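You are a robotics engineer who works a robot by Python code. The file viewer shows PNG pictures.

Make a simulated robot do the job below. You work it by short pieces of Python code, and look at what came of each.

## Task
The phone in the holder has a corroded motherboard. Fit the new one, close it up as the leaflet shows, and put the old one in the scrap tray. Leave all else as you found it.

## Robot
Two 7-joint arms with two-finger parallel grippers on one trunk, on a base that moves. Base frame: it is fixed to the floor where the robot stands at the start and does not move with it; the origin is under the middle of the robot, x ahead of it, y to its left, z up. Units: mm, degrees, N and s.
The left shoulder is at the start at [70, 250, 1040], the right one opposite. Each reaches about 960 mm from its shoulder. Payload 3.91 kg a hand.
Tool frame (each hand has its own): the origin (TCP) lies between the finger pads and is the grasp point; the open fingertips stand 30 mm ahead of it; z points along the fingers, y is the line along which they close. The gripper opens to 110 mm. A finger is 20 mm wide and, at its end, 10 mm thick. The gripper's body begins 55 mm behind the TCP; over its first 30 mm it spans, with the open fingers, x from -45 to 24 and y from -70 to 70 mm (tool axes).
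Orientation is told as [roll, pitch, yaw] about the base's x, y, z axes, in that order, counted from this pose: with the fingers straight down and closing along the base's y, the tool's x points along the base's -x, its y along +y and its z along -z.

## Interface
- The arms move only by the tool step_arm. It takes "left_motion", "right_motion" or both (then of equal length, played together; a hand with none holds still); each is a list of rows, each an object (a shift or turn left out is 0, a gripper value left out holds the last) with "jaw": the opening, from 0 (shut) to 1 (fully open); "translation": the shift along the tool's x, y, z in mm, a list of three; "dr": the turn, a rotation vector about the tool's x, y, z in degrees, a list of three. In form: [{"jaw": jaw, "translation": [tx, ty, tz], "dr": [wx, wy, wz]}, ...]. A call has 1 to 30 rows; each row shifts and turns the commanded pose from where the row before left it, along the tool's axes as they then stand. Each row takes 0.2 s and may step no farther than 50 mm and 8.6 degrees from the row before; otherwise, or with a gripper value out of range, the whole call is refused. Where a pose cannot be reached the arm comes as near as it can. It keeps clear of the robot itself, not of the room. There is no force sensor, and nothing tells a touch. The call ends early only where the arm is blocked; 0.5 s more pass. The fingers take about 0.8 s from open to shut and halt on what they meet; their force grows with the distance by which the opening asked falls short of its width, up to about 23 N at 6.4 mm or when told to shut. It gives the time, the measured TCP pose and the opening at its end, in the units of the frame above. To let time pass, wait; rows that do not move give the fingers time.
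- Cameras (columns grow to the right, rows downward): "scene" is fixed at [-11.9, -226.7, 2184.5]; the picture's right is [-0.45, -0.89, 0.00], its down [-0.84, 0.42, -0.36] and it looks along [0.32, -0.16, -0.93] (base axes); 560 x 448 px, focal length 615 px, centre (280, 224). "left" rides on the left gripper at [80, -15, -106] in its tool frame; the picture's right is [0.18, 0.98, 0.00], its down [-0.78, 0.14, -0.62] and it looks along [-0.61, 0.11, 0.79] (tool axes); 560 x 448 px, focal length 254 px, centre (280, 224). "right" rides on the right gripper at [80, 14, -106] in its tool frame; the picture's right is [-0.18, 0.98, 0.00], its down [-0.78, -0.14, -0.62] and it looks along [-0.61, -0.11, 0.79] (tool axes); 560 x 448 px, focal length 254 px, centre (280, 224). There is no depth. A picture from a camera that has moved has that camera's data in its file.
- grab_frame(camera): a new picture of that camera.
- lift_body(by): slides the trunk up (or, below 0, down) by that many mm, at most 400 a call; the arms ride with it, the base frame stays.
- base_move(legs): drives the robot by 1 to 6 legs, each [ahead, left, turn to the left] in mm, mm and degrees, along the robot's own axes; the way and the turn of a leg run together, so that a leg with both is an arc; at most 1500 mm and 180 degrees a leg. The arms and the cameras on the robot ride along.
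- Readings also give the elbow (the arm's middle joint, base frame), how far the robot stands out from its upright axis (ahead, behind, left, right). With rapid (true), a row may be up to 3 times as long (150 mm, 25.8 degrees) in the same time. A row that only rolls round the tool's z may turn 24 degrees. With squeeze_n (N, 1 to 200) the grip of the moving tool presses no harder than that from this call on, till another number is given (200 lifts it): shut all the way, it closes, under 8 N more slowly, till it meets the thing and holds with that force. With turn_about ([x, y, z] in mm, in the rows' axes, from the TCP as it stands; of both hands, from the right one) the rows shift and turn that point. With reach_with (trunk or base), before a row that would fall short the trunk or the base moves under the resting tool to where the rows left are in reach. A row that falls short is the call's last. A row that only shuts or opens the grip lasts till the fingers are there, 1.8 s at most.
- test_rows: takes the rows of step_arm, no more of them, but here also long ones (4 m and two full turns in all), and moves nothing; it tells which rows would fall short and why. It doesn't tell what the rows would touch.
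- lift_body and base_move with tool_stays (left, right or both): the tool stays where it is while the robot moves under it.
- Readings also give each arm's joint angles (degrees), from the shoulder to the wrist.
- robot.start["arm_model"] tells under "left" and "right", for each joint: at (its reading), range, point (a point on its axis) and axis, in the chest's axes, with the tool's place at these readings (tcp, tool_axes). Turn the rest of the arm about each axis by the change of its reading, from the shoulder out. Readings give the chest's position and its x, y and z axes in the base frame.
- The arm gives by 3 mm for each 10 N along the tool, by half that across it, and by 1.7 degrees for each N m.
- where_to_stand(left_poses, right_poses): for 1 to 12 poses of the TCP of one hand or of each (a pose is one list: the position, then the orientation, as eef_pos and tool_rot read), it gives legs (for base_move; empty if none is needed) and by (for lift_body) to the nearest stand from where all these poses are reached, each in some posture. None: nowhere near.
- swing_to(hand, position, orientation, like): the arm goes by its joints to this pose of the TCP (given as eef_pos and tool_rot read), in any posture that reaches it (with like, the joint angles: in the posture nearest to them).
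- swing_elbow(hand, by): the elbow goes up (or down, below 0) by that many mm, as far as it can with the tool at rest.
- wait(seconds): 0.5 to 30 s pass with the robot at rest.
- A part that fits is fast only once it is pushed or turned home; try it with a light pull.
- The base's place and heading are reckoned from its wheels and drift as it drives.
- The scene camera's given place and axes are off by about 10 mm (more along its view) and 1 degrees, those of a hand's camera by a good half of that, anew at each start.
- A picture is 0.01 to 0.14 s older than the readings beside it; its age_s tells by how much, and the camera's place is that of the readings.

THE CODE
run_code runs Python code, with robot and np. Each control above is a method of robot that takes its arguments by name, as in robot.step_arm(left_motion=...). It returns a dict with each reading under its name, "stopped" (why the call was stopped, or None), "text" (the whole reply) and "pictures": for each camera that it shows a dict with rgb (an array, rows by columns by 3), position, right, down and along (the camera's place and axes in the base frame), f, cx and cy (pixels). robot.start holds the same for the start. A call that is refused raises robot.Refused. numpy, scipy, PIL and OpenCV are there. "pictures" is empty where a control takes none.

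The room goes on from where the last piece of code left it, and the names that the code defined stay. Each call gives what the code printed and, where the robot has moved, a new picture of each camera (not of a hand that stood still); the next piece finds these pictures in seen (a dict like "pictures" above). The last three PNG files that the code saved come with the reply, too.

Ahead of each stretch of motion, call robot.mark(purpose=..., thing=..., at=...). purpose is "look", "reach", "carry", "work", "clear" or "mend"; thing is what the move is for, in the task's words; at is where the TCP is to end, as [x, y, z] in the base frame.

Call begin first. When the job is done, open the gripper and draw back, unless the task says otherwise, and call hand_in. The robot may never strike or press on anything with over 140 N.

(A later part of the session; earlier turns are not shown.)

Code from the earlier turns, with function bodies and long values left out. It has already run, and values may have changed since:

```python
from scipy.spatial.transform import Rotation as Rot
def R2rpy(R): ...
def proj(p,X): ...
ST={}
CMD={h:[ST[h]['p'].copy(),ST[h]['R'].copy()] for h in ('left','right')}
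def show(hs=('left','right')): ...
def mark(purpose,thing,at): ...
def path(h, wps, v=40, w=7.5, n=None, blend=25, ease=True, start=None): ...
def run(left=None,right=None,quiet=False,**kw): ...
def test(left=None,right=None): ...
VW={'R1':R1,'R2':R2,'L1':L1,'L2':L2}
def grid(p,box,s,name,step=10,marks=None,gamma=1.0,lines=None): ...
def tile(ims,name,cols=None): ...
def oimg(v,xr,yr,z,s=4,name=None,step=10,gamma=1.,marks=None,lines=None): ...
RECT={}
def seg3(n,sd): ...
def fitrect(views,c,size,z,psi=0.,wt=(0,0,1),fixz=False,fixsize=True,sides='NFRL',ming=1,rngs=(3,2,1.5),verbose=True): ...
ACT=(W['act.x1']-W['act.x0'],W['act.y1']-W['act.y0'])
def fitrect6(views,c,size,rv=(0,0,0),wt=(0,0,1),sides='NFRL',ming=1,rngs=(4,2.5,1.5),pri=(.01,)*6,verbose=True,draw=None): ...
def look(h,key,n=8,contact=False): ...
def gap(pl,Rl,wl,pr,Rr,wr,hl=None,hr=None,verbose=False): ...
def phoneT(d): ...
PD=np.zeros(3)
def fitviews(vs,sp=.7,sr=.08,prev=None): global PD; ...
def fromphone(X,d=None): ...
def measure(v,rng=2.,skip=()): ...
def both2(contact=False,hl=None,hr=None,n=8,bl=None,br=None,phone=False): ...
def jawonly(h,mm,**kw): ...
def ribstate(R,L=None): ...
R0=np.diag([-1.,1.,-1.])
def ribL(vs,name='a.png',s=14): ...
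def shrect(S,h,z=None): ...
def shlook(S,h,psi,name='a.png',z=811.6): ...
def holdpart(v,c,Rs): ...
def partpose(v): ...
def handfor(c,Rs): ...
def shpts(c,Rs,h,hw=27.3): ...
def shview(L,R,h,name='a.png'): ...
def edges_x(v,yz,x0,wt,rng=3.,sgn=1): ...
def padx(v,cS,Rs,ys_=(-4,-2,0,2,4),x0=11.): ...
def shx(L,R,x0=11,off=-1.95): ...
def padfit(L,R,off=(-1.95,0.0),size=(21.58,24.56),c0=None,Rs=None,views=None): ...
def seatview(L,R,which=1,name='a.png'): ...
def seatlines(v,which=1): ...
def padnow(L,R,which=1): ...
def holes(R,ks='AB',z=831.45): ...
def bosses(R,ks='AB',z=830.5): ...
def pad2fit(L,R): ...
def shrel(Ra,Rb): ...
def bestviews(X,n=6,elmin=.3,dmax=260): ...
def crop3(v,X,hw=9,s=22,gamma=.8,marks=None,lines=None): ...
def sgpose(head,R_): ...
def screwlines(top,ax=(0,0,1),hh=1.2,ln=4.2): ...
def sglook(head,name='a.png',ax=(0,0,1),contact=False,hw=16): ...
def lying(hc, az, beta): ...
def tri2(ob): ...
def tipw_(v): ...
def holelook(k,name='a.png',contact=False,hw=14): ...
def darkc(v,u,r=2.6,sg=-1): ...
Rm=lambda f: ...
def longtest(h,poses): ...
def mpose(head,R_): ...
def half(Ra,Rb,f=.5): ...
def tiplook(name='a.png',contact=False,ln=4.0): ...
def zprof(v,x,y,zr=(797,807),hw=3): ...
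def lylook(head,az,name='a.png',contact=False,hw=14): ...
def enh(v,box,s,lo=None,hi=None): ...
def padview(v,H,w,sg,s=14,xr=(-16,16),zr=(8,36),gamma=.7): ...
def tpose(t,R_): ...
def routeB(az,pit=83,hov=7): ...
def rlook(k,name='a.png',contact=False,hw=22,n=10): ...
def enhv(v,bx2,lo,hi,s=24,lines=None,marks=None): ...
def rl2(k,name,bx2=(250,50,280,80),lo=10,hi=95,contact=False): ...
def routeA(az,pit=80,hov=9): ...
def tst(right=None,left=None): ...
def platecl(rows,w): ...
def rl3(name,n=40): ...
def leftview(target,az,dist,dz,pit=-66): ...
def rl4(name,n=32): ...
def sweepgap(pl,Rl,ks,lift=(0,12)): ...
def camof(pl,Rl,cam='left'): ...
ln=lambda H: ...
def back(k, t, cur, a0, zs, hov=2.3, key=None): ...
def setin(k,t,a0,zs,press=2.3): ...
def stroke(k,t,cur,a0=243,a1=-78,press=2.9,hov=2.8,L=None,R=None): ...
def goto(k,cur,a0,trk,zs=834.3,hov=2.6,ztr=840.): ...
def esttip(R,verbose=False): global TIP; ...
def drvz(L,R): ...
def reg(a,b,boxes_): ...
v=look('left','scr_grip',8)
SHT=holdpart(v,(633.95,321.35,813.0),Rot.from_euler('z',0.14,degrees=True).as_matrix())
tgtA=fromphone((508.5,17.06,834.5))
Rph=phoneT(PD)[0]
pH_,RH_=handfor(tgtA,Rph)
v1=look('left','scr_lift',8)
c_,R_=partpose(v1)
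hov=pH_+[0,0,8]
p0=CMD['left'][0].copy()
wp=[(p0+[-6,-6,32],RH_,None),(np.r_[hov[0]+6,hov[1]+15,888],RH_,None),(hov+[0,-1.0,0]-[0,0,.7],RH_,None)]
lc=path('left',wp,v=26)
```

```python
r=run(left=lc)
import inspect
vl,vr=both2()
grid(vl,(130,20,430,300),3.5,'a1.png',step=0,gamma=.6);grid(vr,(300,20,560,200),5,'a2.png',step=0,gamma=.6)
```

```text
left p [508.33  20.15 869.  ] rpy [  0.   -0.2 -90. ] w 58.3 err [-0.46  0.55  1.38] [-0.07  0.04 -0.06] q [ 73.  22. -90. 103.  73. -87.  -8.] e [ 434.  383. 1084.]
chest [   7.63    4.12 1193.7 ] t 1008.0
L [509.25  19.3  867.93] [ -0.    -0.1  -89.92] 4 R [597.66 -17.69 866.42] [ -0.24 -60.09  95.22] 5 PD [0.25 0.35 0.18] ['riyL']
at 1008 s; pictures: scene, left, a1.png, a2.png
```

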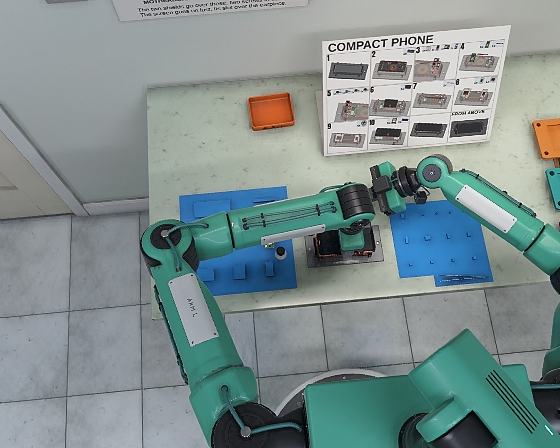

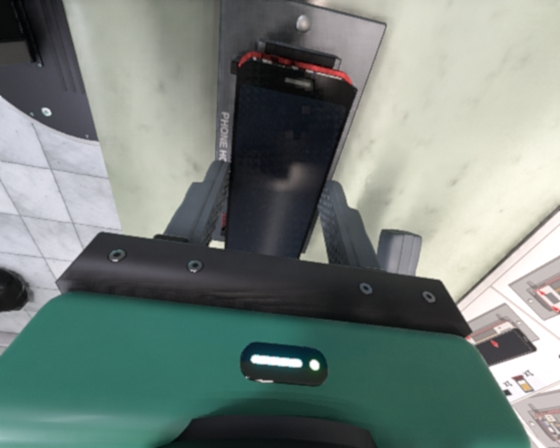

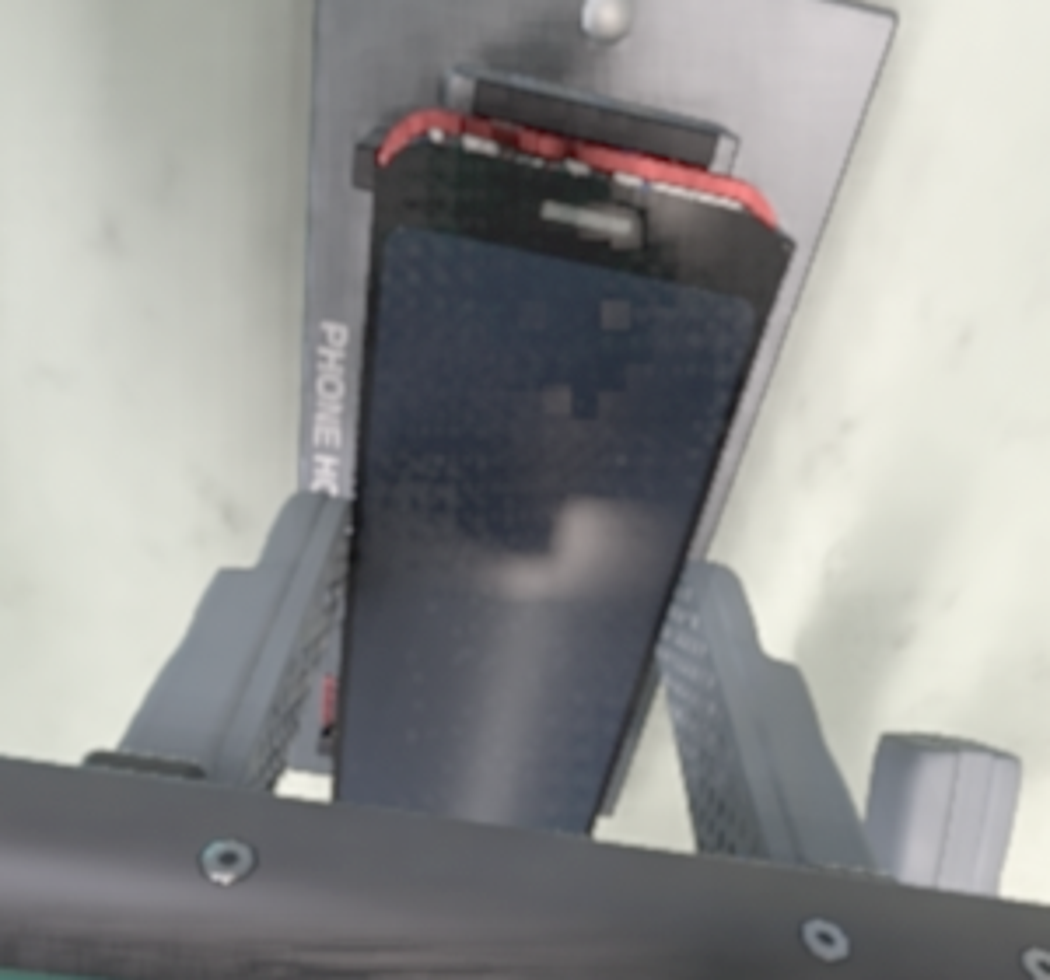

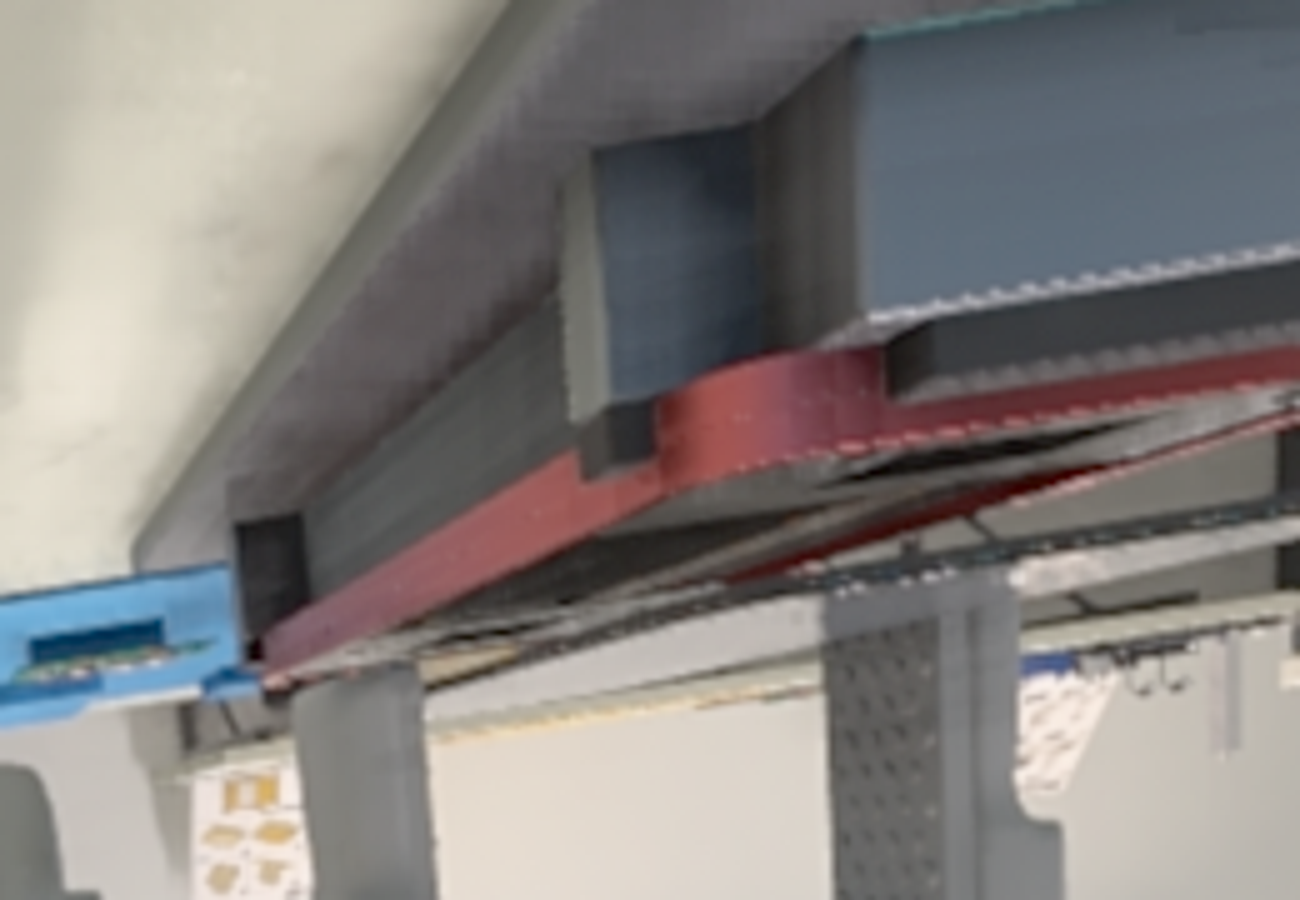

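```python
print([(o[0],o[1],len(o[2])) for o in vl['obs']],[(o[0],o[1],len(o[2])) for o in vr['obs']])
print({k:(RECT[k]['kind']) for k in RECT})
c_,R_=partpose(vl);print('act',c_,Rot.from_matrix(R_).as_rotvec(degrees=True),'target',fromphone((508.5,17.06,834.5)))
x6=fitrect6([vl],c_,ACT,sides='NFL',pri=(.01,.01,.3,.1,.1,.01))
rim=[fromphone((a,b,832.3)) for a,b in ((478.7,-47.06),(478.7,85.48),(538.33,85.48),(538.33,-47.06),(478.7,-47.06))]
im1=oimg(vl,(465,552),(40,115),832.3,10,None,gamma=.6,lines=[rim])
im2=oimg(vl,(465,552),(40,115),c_[2],10,None,gamma=.6,lines=[rim])
tile([im1,im2],'a1.png')
print(vl['position'],vr['position'])
```

```text
[('plate', 'N', 2), ('plate', 'F', 2), ('plate', 'L', 2), ('riy', 'L', 2)] [('matL', 'F', 2), ('matL', 'L', 2), ('Pscr', 'R', 2), ('Phou', 'R', 2), ('Pmb', 'R', 2)]
{'matL': 'mat', 'matR': 'mat', 'plate': 'plate', 'Pbat': 'ped', 'Psh1': 'ped', 'Psh2': 'ped', 'Pscr': 'ped', 'Phou': 'ped', 'Pmb': 'ped', 'Paer': 'ped', 'Prib': 'ped', 'Pa': 'ped', 'Pb': 'ped', 'Pc': 'ped', 'Pe': 'ped', 'act': 'phone', 'pad1': 'phone', 'pad2': 'phone', 'sh1': 'phone', 'rib': 'phone', 'rox': 'phone', 'roy': 'phone', 'rix': 'phone', 'riy': 'phone'}
act [509.2   15.78 842.1 ] [0.04 0.04 0.21] target [508.76  17.41 834.5 ]
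rect [509.18  15.88 842.51   0.32  -0.41   0.25] rms 0.02 NFL
[497.55  99.7  980.28] [ 601.44 -146.79  850.97]
at 1008 s; pictures: a1.png
```

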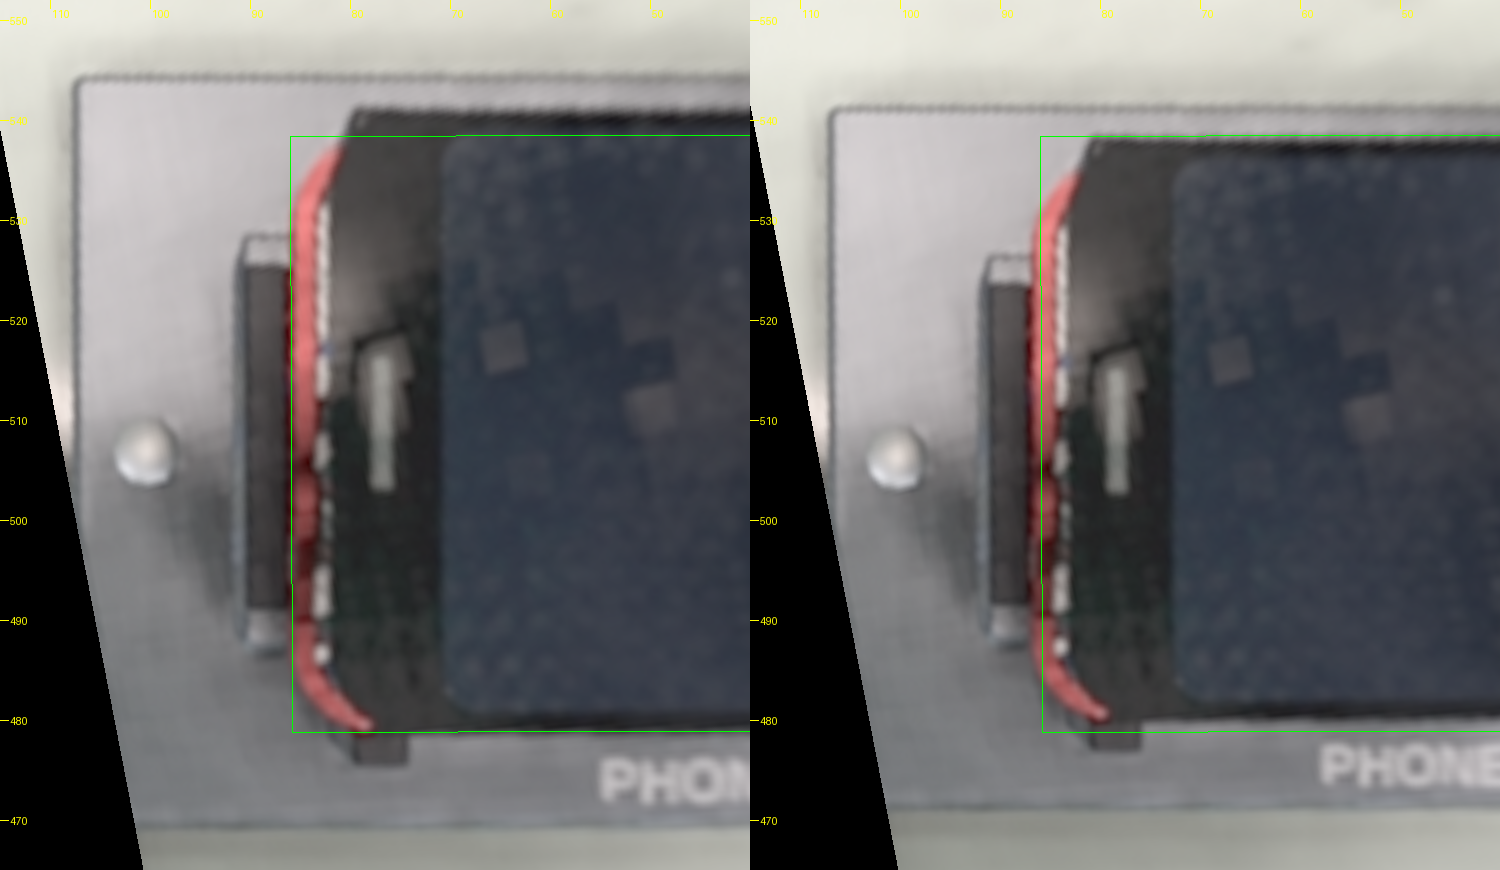

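```python
print({k:(x if np.size(x)<12 else np.shape(x)) for k,x in RECT['act'].items() if not isinstance(x,(dict,list)) or len(x)<12})
scrC=lambda c,R:[c+R@np.array([a*28.85,2.15+b*65.25,0]) for a,b in ((-1,-1),(-1,1),(1,1),(1,-1),(-1,-1))]
c_,R_=partpose(vl)
S_=np.array(scrC(c_,R_));Sb=S_-[0,0,2.4]
rim=np.array(rim)
grid(vr,(330,100,560,190),6,'a1.png',step=0,gamma=.6,lines=[proj(vr,S_),proj(vr,Sb),proj(vr,rim)])
grid(vr,(330,100,560,190),6,'a2.png',step=0,gamma=.6)
```

```text
{'z': 'zs', 'psi': 'psis', 'kind': 'phone', 'sides': 'NFRL', 'wt': [0, 0, 1.0], 'only': ['R3', 'R4', 'L6', 'R6'], 'ming': 1}
at 1008 s; pictures: a1.png, a2.png
```

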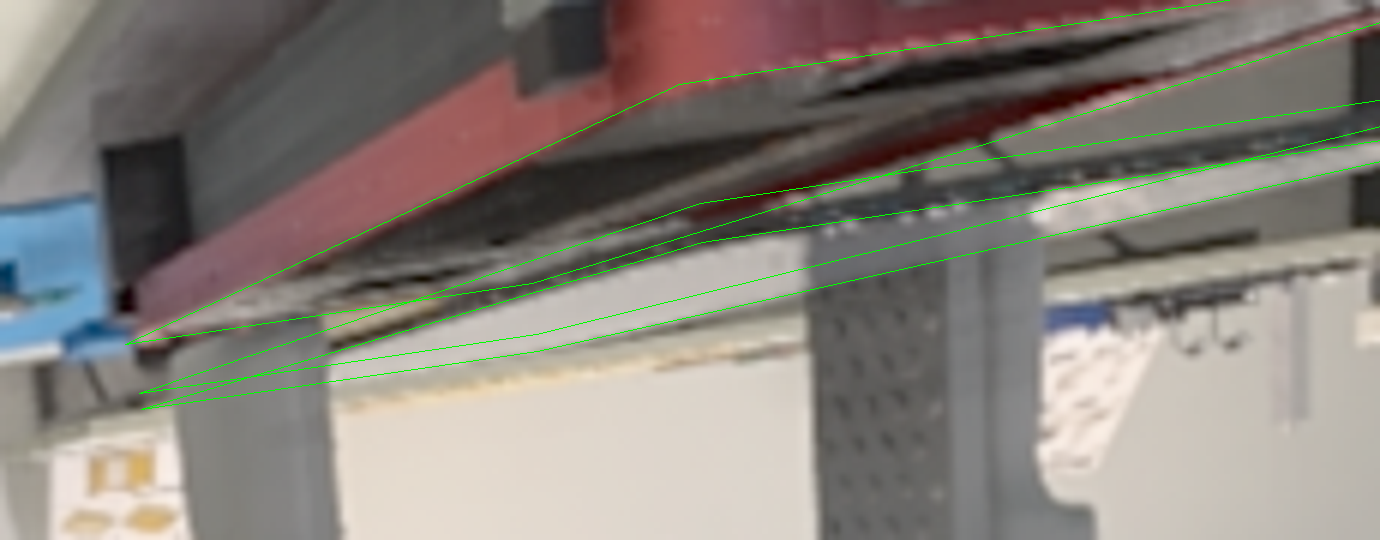

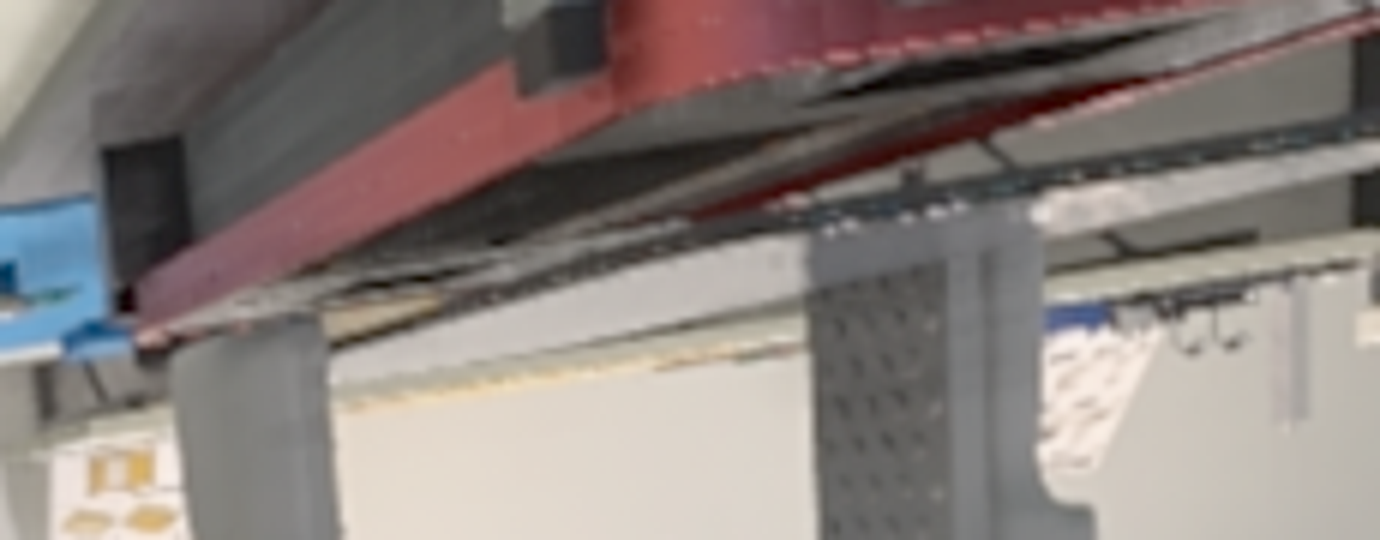

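```python
dl=np.array([-0.45,1.7,-5.3])
p0=CMD['left'][0].copy();R_c=CMD['left'][1]
r=run(left=[(p0+dl*[.6,.6,.3],R_c,None),(p0+dl*[1,1,.7],R_c,None),(p0+dl,R_c,None)])
def scrview():
    global vl,vr,c_,R_
    vl,vr=both2()
    c_,R_=partpose(vl);print('act',c_,Rot.from_matrix(R_).as_rotvec(degrees=True),'target',fromphone((508.5,17.06,834.5)))
    x6=fitrect6([vl],c_,ACT,sides='NFL',pri=(.01,.01,.3,.1,.1,.01))
    rim=np.array([fromphone((a,b,832.3)) for a,b in ((478.7,-47.06),(478.7,85.48),(538.33,85.48),(538.33,-47.06),(478.7,-47.06))])
    im1=oimg(vl,(465,552),(40,115),832.3,10,None,gamma=.6,lines=[rim])
    im2=oimg(vl,(465,552),(40,115),c_[2],10,None,gamma=.6,lines=[rim])
    tile([im1,im2],'a1.png')
    grid(vr,(330,80,560,190),6,'a2.png',step=0,gamma=.6)
    return x6
x6=scrview()
```

```text
left p [507.23  21.33 863.6 ] rpy [  0.   -0.1 -90. ] w 58.3 err [-1.11  0.04  1.28] [ 0.03  0.04 -0.06] q [ 73.  22. -91. 103.  73. -87.  -8.] e [ 435.  385. 1080.]
chest [   7.63    4.12 1193.7 ] t 1008.9
L [508.42  21.72 862.4 ] [ -0.01  -0.16 -89.97] 3 R [597.67 -17.64 866.44] [ -0.22 -60.08  95.2 ] 4 PD [0.25 0.   0.18] []
act [508.36  18.17 836.58] [-0.02  0.04  0.15] target [508.76  17.06 834.5 ]
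rect [508.31  18.27 836.96   0.21  -0.63   0.2 ] rms 0.02 NFL
at 1009 s; pictures: scene, left, a1.png, a2.png
```

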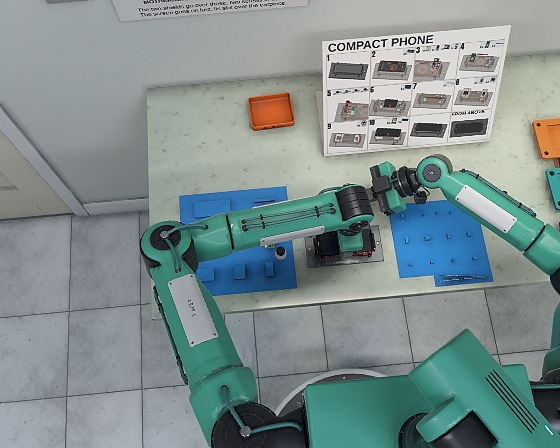

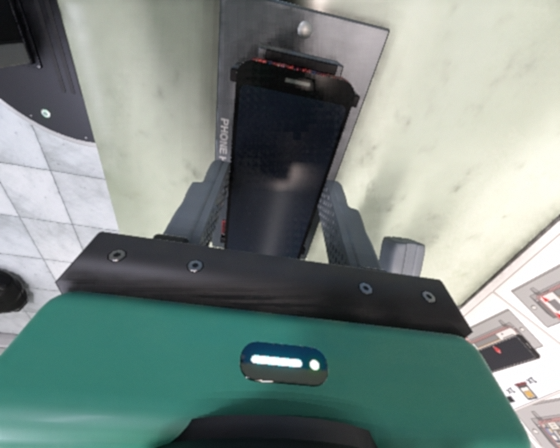

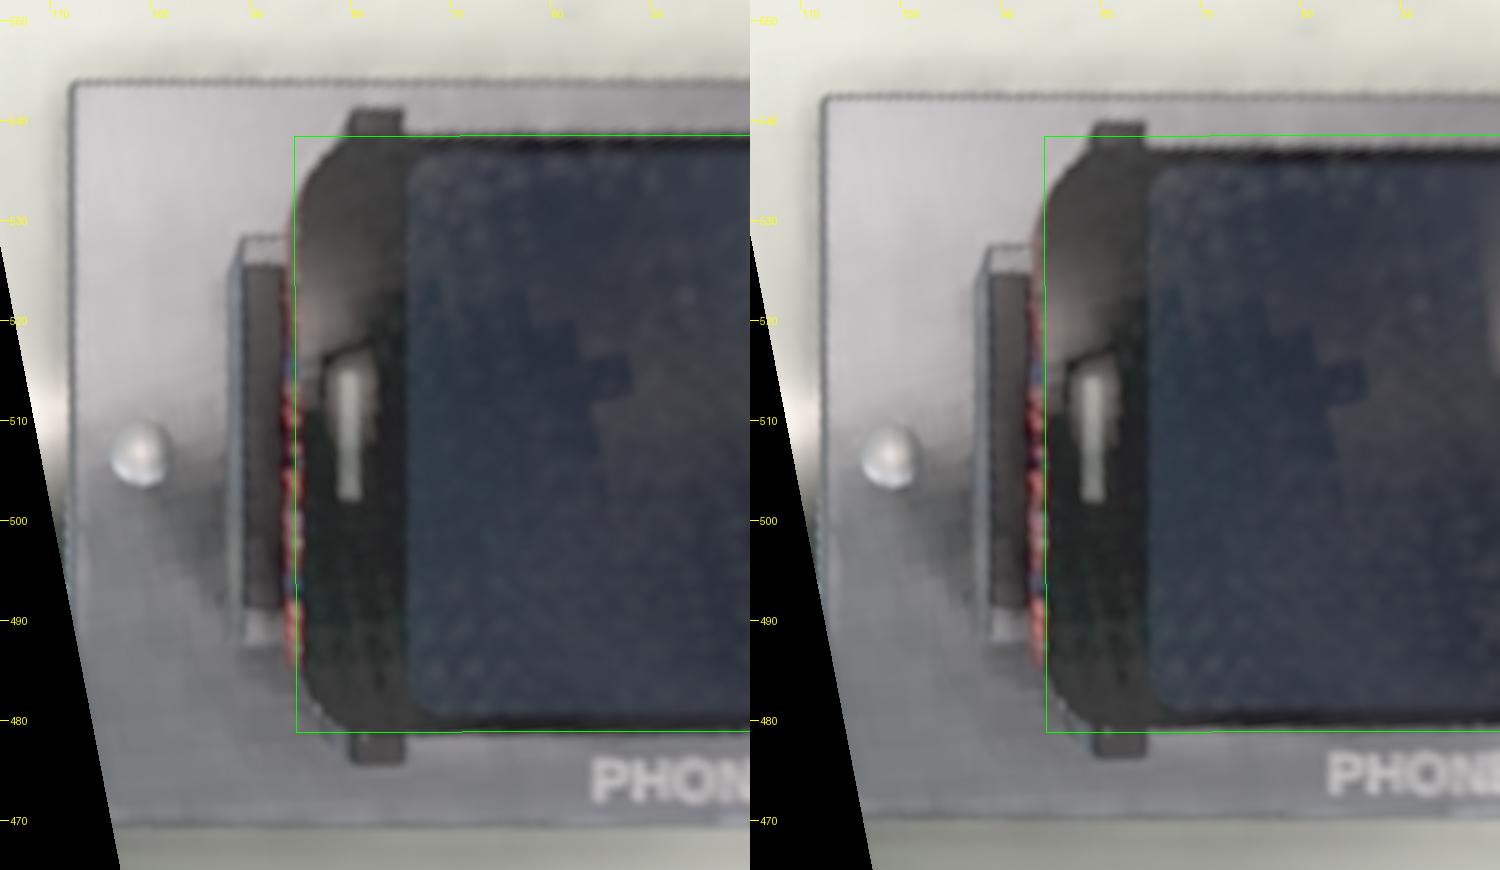

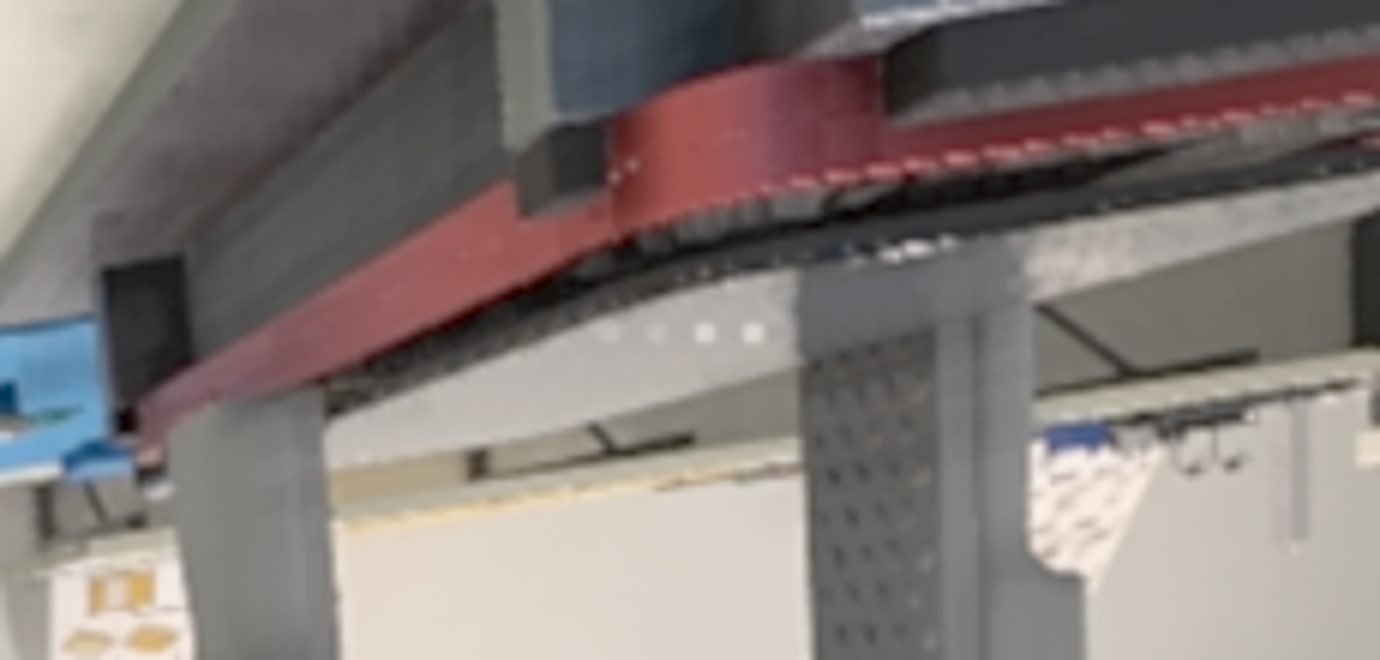

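```python
dl=np.array([0.55,-0.15,-2.1])
p0=CMD['left'][0].copy()
r=run(left=[(p0+dl*[1,1,.4],R_c,None),(p0+dl,R_c,None)])
x6=scrview()
```

```text
left p [507.26  21.24 863.1 ] rpy [  0.   -0.2 -90. ] w 58.3 err [-1.63  0.09  2.88] [-0.07  0.04 -0.06] q [ 73.  22. -91. 103.  73. -86.  -8.] e [ 435.  382. 1082.]
chest [   7.31    4.11 1193.8 ] t 1009.5
L [508.59  21.6  861.87] [ -0.01  -0.17 -89.98] 3 R [597.65 -17.72 866.34] [ -0.27 -60.11  95.26] 5 PD [0.25 0.   0.18] []
act [508.54  18.04 836.05] [-0.04  0.04  0.15] target [508.76  17.06 834.5 ]
rect [508.49  18.15 836.45   0.21  -0.69   0.19] rms 0.02 NFL
at 1010 s; pictures: scene, a1.png, a2.png
```

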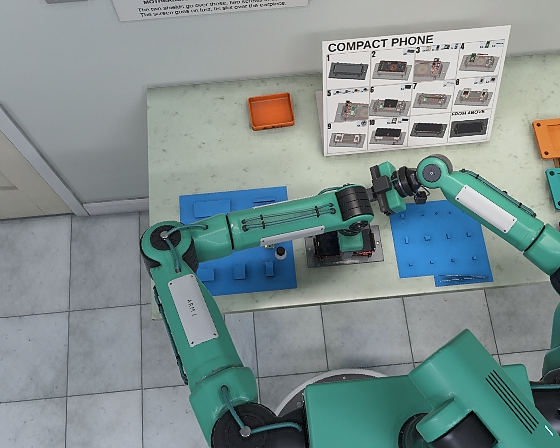

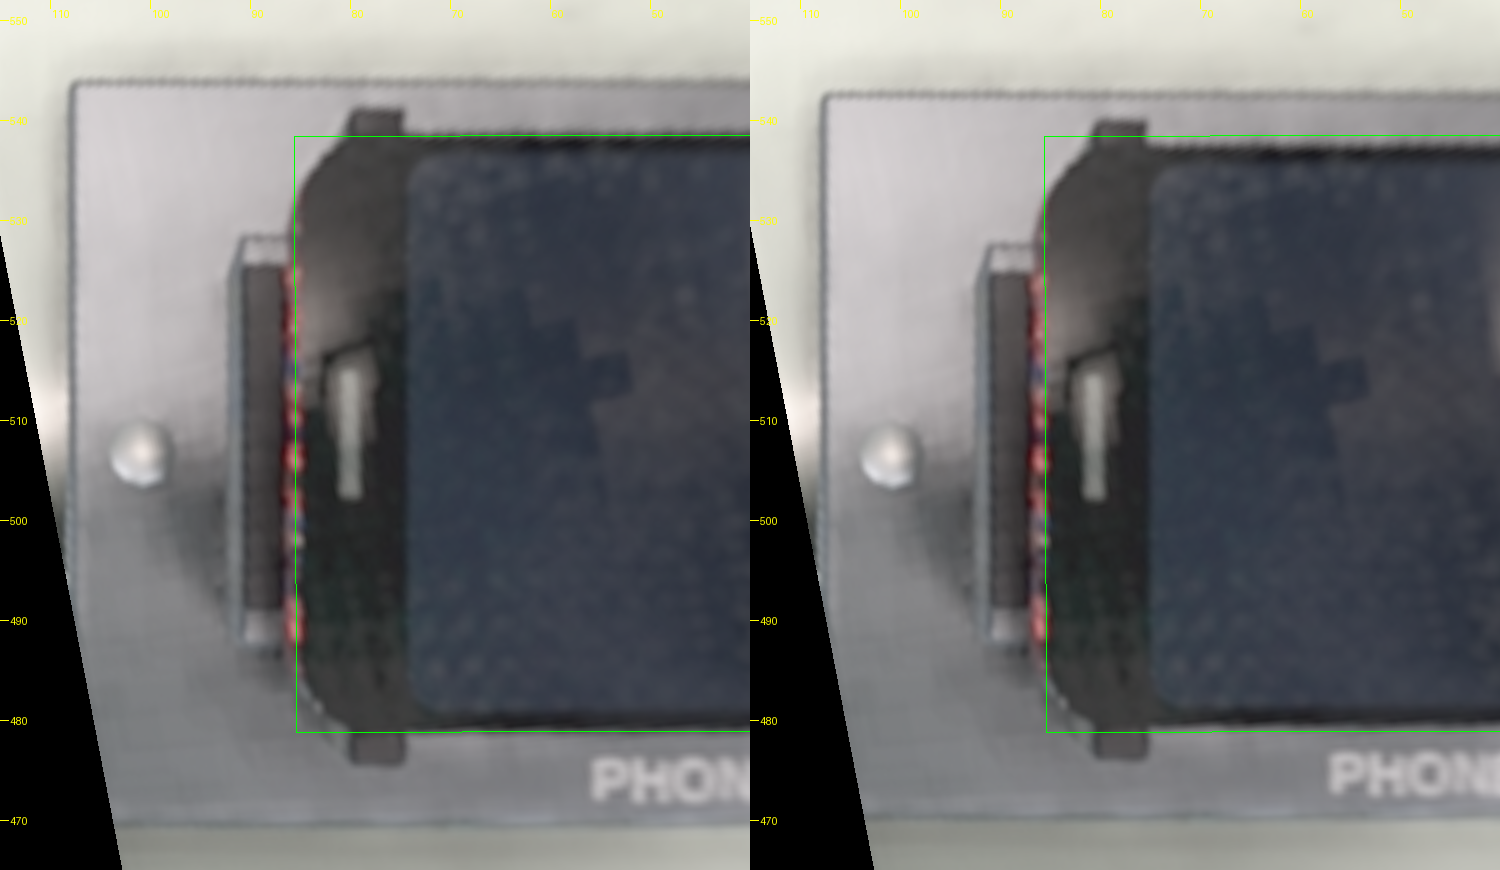

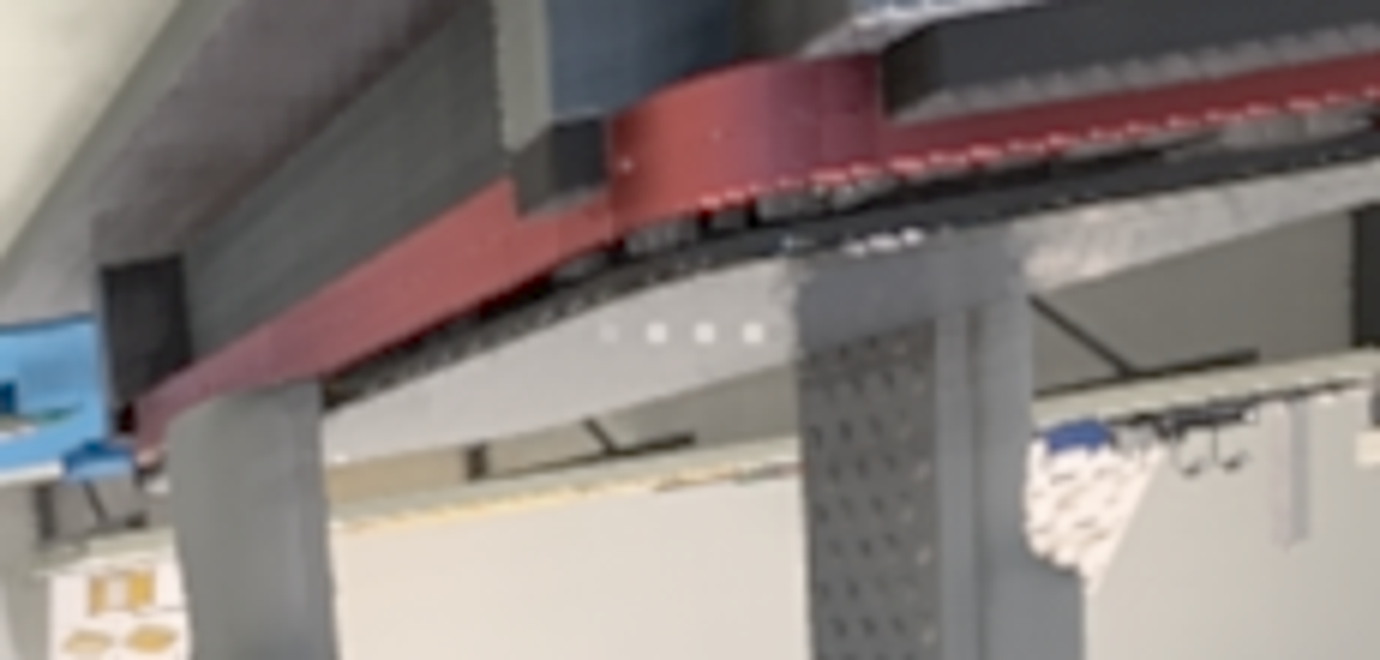

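```python
p0=CMD['left'][0].copy()
r=run(left=[(p0+[-.3,0,.8],R_c,None),(p0+[-.3,0,.8],R_c,60.2),(p0+[-.3,0,.8],R_c,None)])
x6=scrview()
```

```text
left p [506.54  21.17 860.7 ] rpy [ -0.1  -0.1 -90. ] w 60.4 err [-2.05  0.03 -0.32] [ 0.03  0.14 -0.06] q [ 73.  22. -91. 103.  73. -86.  -8.] e [ 434.  386. 1082.]
chest [   7.53    4.09 1193.7 ] t 1010.5
L [508.51  22.06 861.06] [ -0.06  -0.14 -89.96] 3 R [597.68 -17.67 866.39] [ -0.26 -60.11  95.24] 5 PD [0.25 0.   0.18] []
act [508.44  18.52 835.24] [-0.01  0.09  0.17] target [508.76  17.06 834.5 ]
rect [508.48  18.23 834.47   0.12   0.05   0.16] rms 0.05 NFL
at 1011 s; pictures: scene, a1.png, a2.png
```

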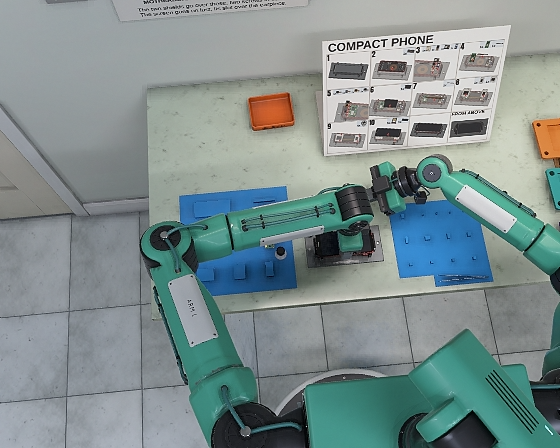

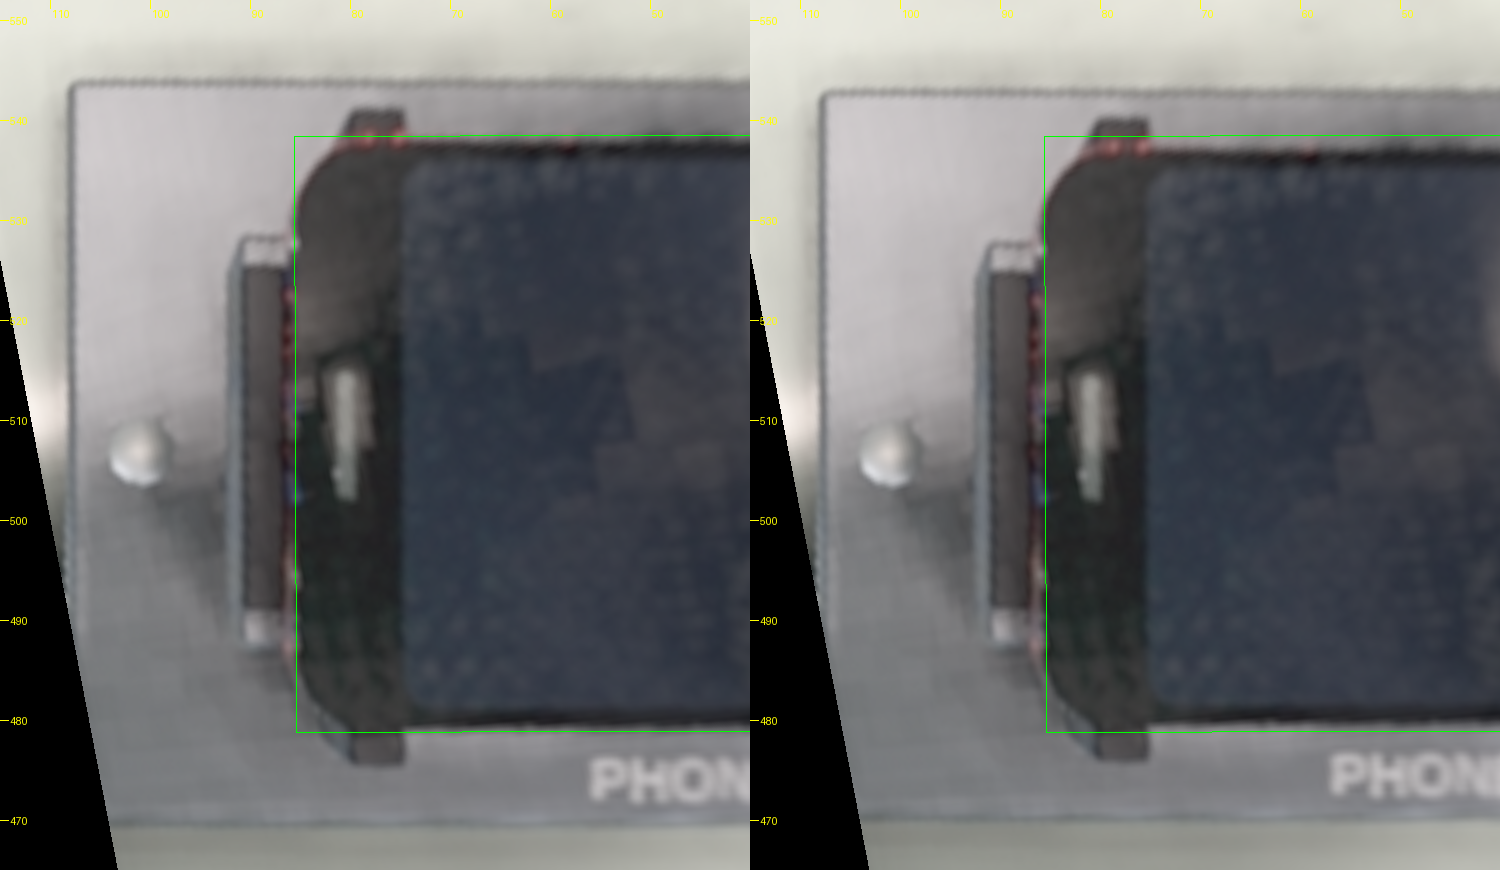

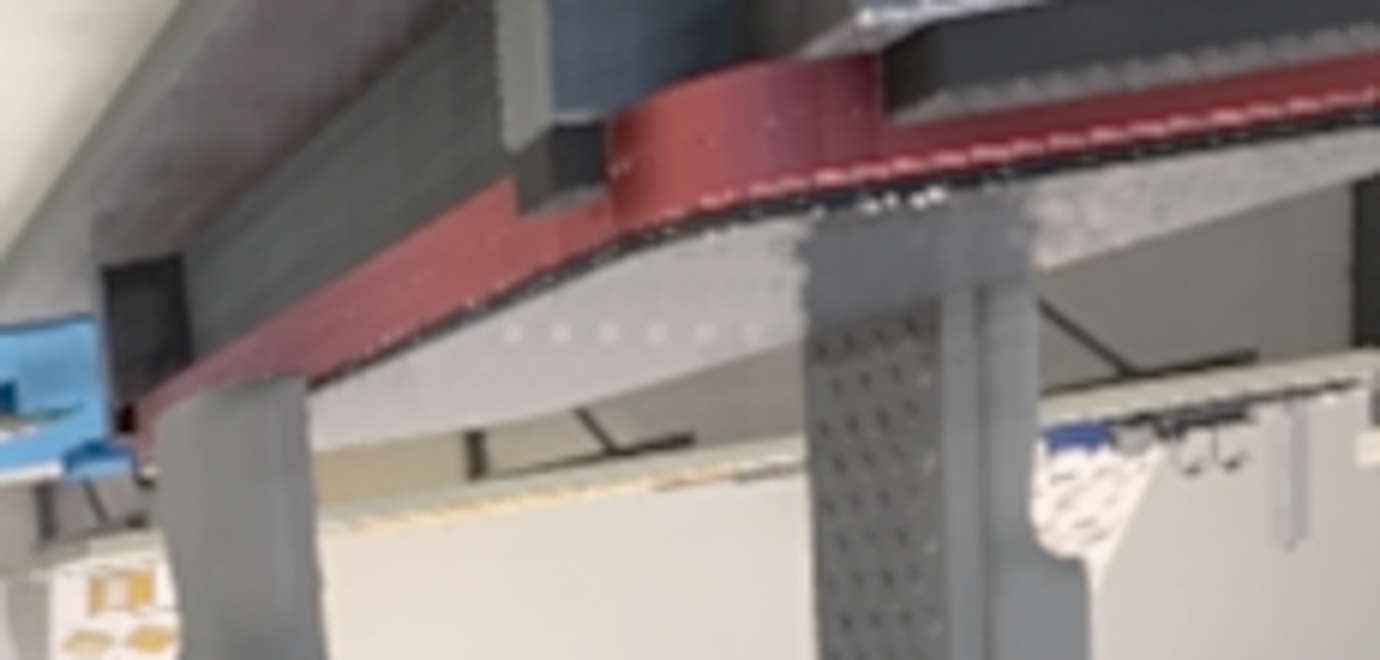

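```python
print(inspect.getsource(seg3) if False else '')
for sd in 'NFRL': print(sd,seg3('act',sd))
# profile of side view: along the -y end and the far side
def vprof(v,P0,dirv,nrm,Ls,zs):
    a=v['rgbf'];from scipy.ndimage import map_coordinates
    out=[]
    for z in zs:
        X=np.array([[P0[0]+dirv[0]*l,P0[1]+dirv[1]*l,z] for l in Ls]);U=proj(v,X)
        out.append([map_coordinates(a[...,k],[U[:,1]-.5,U[:,0]-.5],order=1).mean() for k in range(3)])
    return np.array(out)
zs=np.arange(830,837,.25)
e0=fromphone((508.5,-47.06,0));
pr=vprof(vr,e0,(1,0),None,np.linspace(-20,20,60),zs)
f0=fromphone((538.33,-20,0));pf=vprof(vr,f0,(0,1),None,np.linspace(-10,20,60),zs)
for z,a,b in zip(zs,pr,pf): print(z,a.round(0),b.round(0))
print([k for k in VW if k in('R3','R4','L6','R6')])
```

```text
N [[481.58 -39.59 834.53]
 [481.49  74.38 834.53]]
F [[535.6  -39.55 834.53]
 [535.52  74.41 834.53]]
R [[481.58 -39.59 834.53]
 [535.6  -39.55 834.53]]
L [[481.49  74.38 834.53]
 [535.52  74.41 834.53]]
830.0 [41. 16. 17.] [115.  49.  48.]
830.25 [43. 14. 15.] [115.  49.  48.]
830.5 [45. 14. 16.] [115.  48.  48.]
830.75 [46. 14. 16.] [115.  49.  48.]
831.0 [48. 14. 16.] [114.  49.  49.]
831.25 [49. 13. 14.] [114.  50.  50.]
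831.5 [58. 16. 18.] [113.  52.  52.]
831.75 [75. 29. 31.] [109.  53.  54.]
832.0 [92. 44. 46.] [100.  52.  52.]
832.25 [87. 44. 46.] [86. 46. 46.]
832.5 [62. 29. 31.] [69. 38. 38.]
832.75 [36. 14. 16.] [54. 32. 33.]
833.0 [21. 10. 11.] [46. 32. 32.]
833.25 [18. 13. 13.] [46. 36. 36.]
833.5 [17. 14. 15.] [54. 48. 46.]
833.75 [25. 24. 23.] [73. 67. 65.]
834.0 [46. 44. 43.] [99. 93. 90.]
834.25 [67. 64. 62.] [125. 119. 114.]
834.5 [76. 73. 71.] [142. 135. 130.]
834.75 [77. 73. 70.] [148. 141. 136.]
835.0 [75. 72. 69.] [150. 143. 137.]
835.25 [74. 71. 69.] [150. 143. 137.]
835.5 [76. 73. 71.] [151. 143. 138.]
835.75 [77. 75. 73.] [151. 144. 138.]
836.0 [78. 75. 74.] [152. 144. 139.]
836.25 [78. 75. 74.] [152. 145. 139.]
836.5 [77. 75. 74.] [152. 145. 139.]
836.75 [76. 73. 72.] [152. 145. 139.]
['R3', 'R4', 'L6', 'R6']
at 1011 s; pictures: none, as the robot has not moved
```

```python
def scrh(v,show_=True):
    out=[]
    zs=np.arange(830,838,.1)
    for P0,dv,Ls in ((fromphone((508.5,-47.06,0)),(1,0),np.linspace(-22,-6,40)),(fromphone((508.5,-47.06,0)),(1,0),np.linspace(4,20,40)),(fromphone((538.33,-20,0)),(0,1),np.linspace(-10,20,60)),(fromphone((538.33,55,0)),(0,1),np.linspace(-10,18,60))):
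        p=vprof(v,P0,dv,None,Ls,zs);rg=p[:,0]-p[:,2];dr=np.gradient(rg);i=np.argmin(dr);w_=np.clip(-dr[max(i-6,0):i+7],0,None);zr=(zs[max(i-6,0):i+7]*w_).sum()/w_.sum()
        db=np.gradient(p[:,2]);db[zs<zr+.5]=0;db[zs>zr+4]=0;j=np.argmax(db);w_=np.clip(db[max(j-7,0):j+8],0,None);zt=(zs[max(j-7,0):j+8]*w_).sum()/w_.sum()
        out.append((zr,zt,zt-zr))
    out=np.array(out)
    if show_: print('rim',out[:,0],'top',out[:,1],'d',out[:,2])
    return out
scrh(vr);vr_pre=vr;vl_pre=vl
p0=CMD['left'][0].copy();print(p0)
pc=np.array([p0[0],19.5,863.2])
mark('work','the screen',pc)
r=run(left=[(p0+[0,0,3],R_c,63.5),(p0+[0,-.5,6],R_c,None),(pc+[0,0,4],R_c,34),(pc+[0,0,3.5],R_c,None),(pc+[0,0,1],R_c,None),(pc-[0,0,1.5],R_c,None),(pc-[0,0,4],R_c,None)])
vl,vr=both2(contact='left');scrh(vr)
grid(vr,(330,80,560,190),6,'a2.png',step=0,gamma=.6)
```

```text
rim [832.63 832.65 832.39 836.07] top [834.12 833.86 833.96 837.59] d [1.49 1.21 1.57 1.52]
[508.59  21.15 861.02]
left p [507.88  20.19 864.5 ] rpy [  0.3  -0.1 -90. ] w 33.9 err [-0.71  0.69  5.3 ] [ 0.03 -0.26 -0.05] q [ 73.  22. -91. 103.  72. -87.  -8.] e [ 430.  385. 1079.]
chest [   6.21    3.36 1194.1 ] t 1012.1
L [508.44  20.45 863.89] [  0.27  -0.1  -89.97] 3 R [597.41 -18.01 866.69] [ -0.31 -60.09  95.29] 5 PD [0.25 0.   0.18] []
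rim [832.6  832.62 832.41 836.9 ] top [834.12 833.98 834.03 837.85] d [1.51 1.36 1.63 0.94]
at 1012 s; pictures: scene, left, a2.png
```

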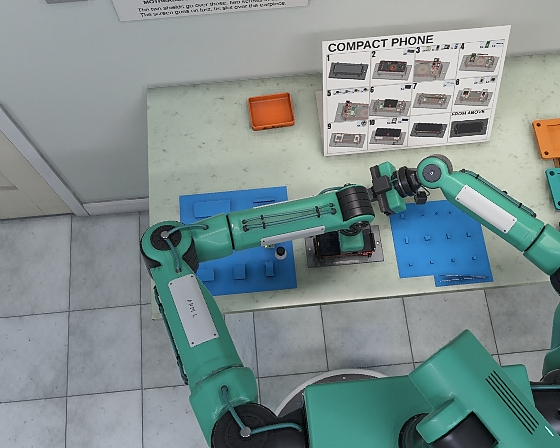

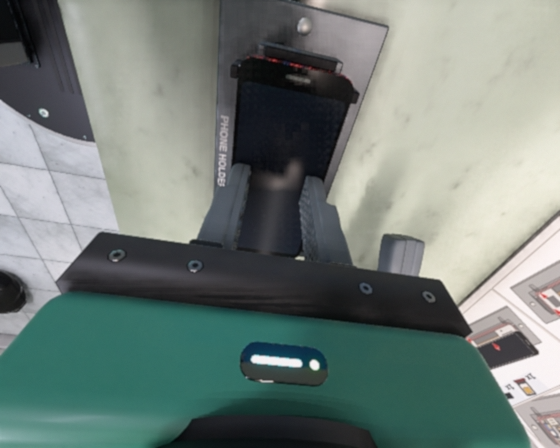

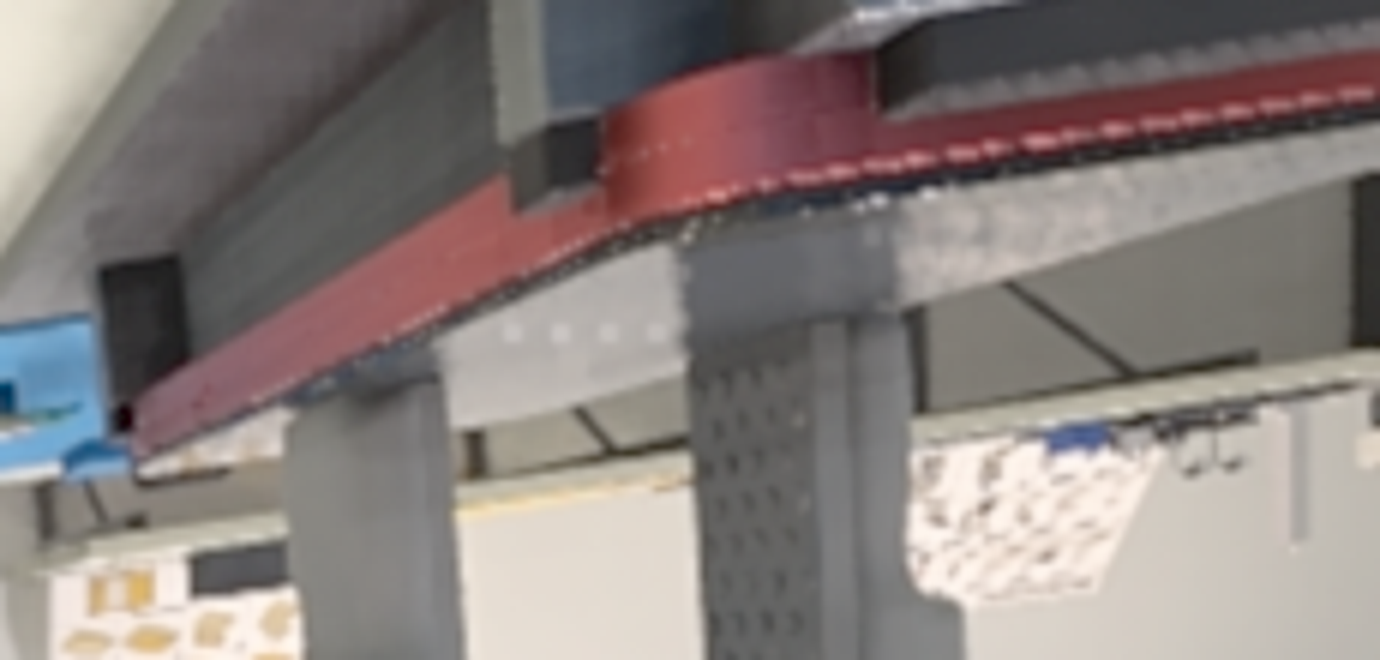

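```python
pt=np.array([508.75,19.5,862.1])
mark('work','the screen',pt)
r=run(left=[(pc+[0,0,0.5],R_c,None),(pc+[0,0,3],R_c,None),(pt+[0,0,4.5],R_c,63),(pt+[0,0,4],R_c,None),(pt+[0,0,1.5],R_c,None),(pt,R_c,None)])
vl,vr=both2();scrh(vr)
x6=fitrect6([vl],(508.5,17.5,834.3),ACT,sides='NFL',pri=(.01,.01,.3,.1,.1,.01))
grid(vr,(330,110,530,180),7,'a2.png',step=0,gamma=.6)
```

```text
left p [509.84  20.95 861.6 ] rpy [  0.1   0.  -90. ] w 62.8 err [ 1.09  1.45 -0.5 ] [ 0.13 -0.06 -0.06] q [ 73.  22. -91. 103.  72. -87.  -8.] e [ 432.  386. 1080.]
chest [   7.05    4.22 1192.7 ] t 1013.8
L [508.71  20.27 862.32] [  0.1   -0.07 -89.96] 3 R [597.65 -18.03 866.56] [ -0.22 -60.08  95.21] 4 PD [0.25 0.   0.18] []
rim [832.82 832.85 832.6  830.27] top [834.39 834.13 834.28 833.87] d [1.57 1.28 1.68 3.6 ]
rect [508.76  17.9  834.37   0.03  -0.35   0.24] rms 0.01 NFL
at 1014 s; pictures: scene, left, a2.png
```

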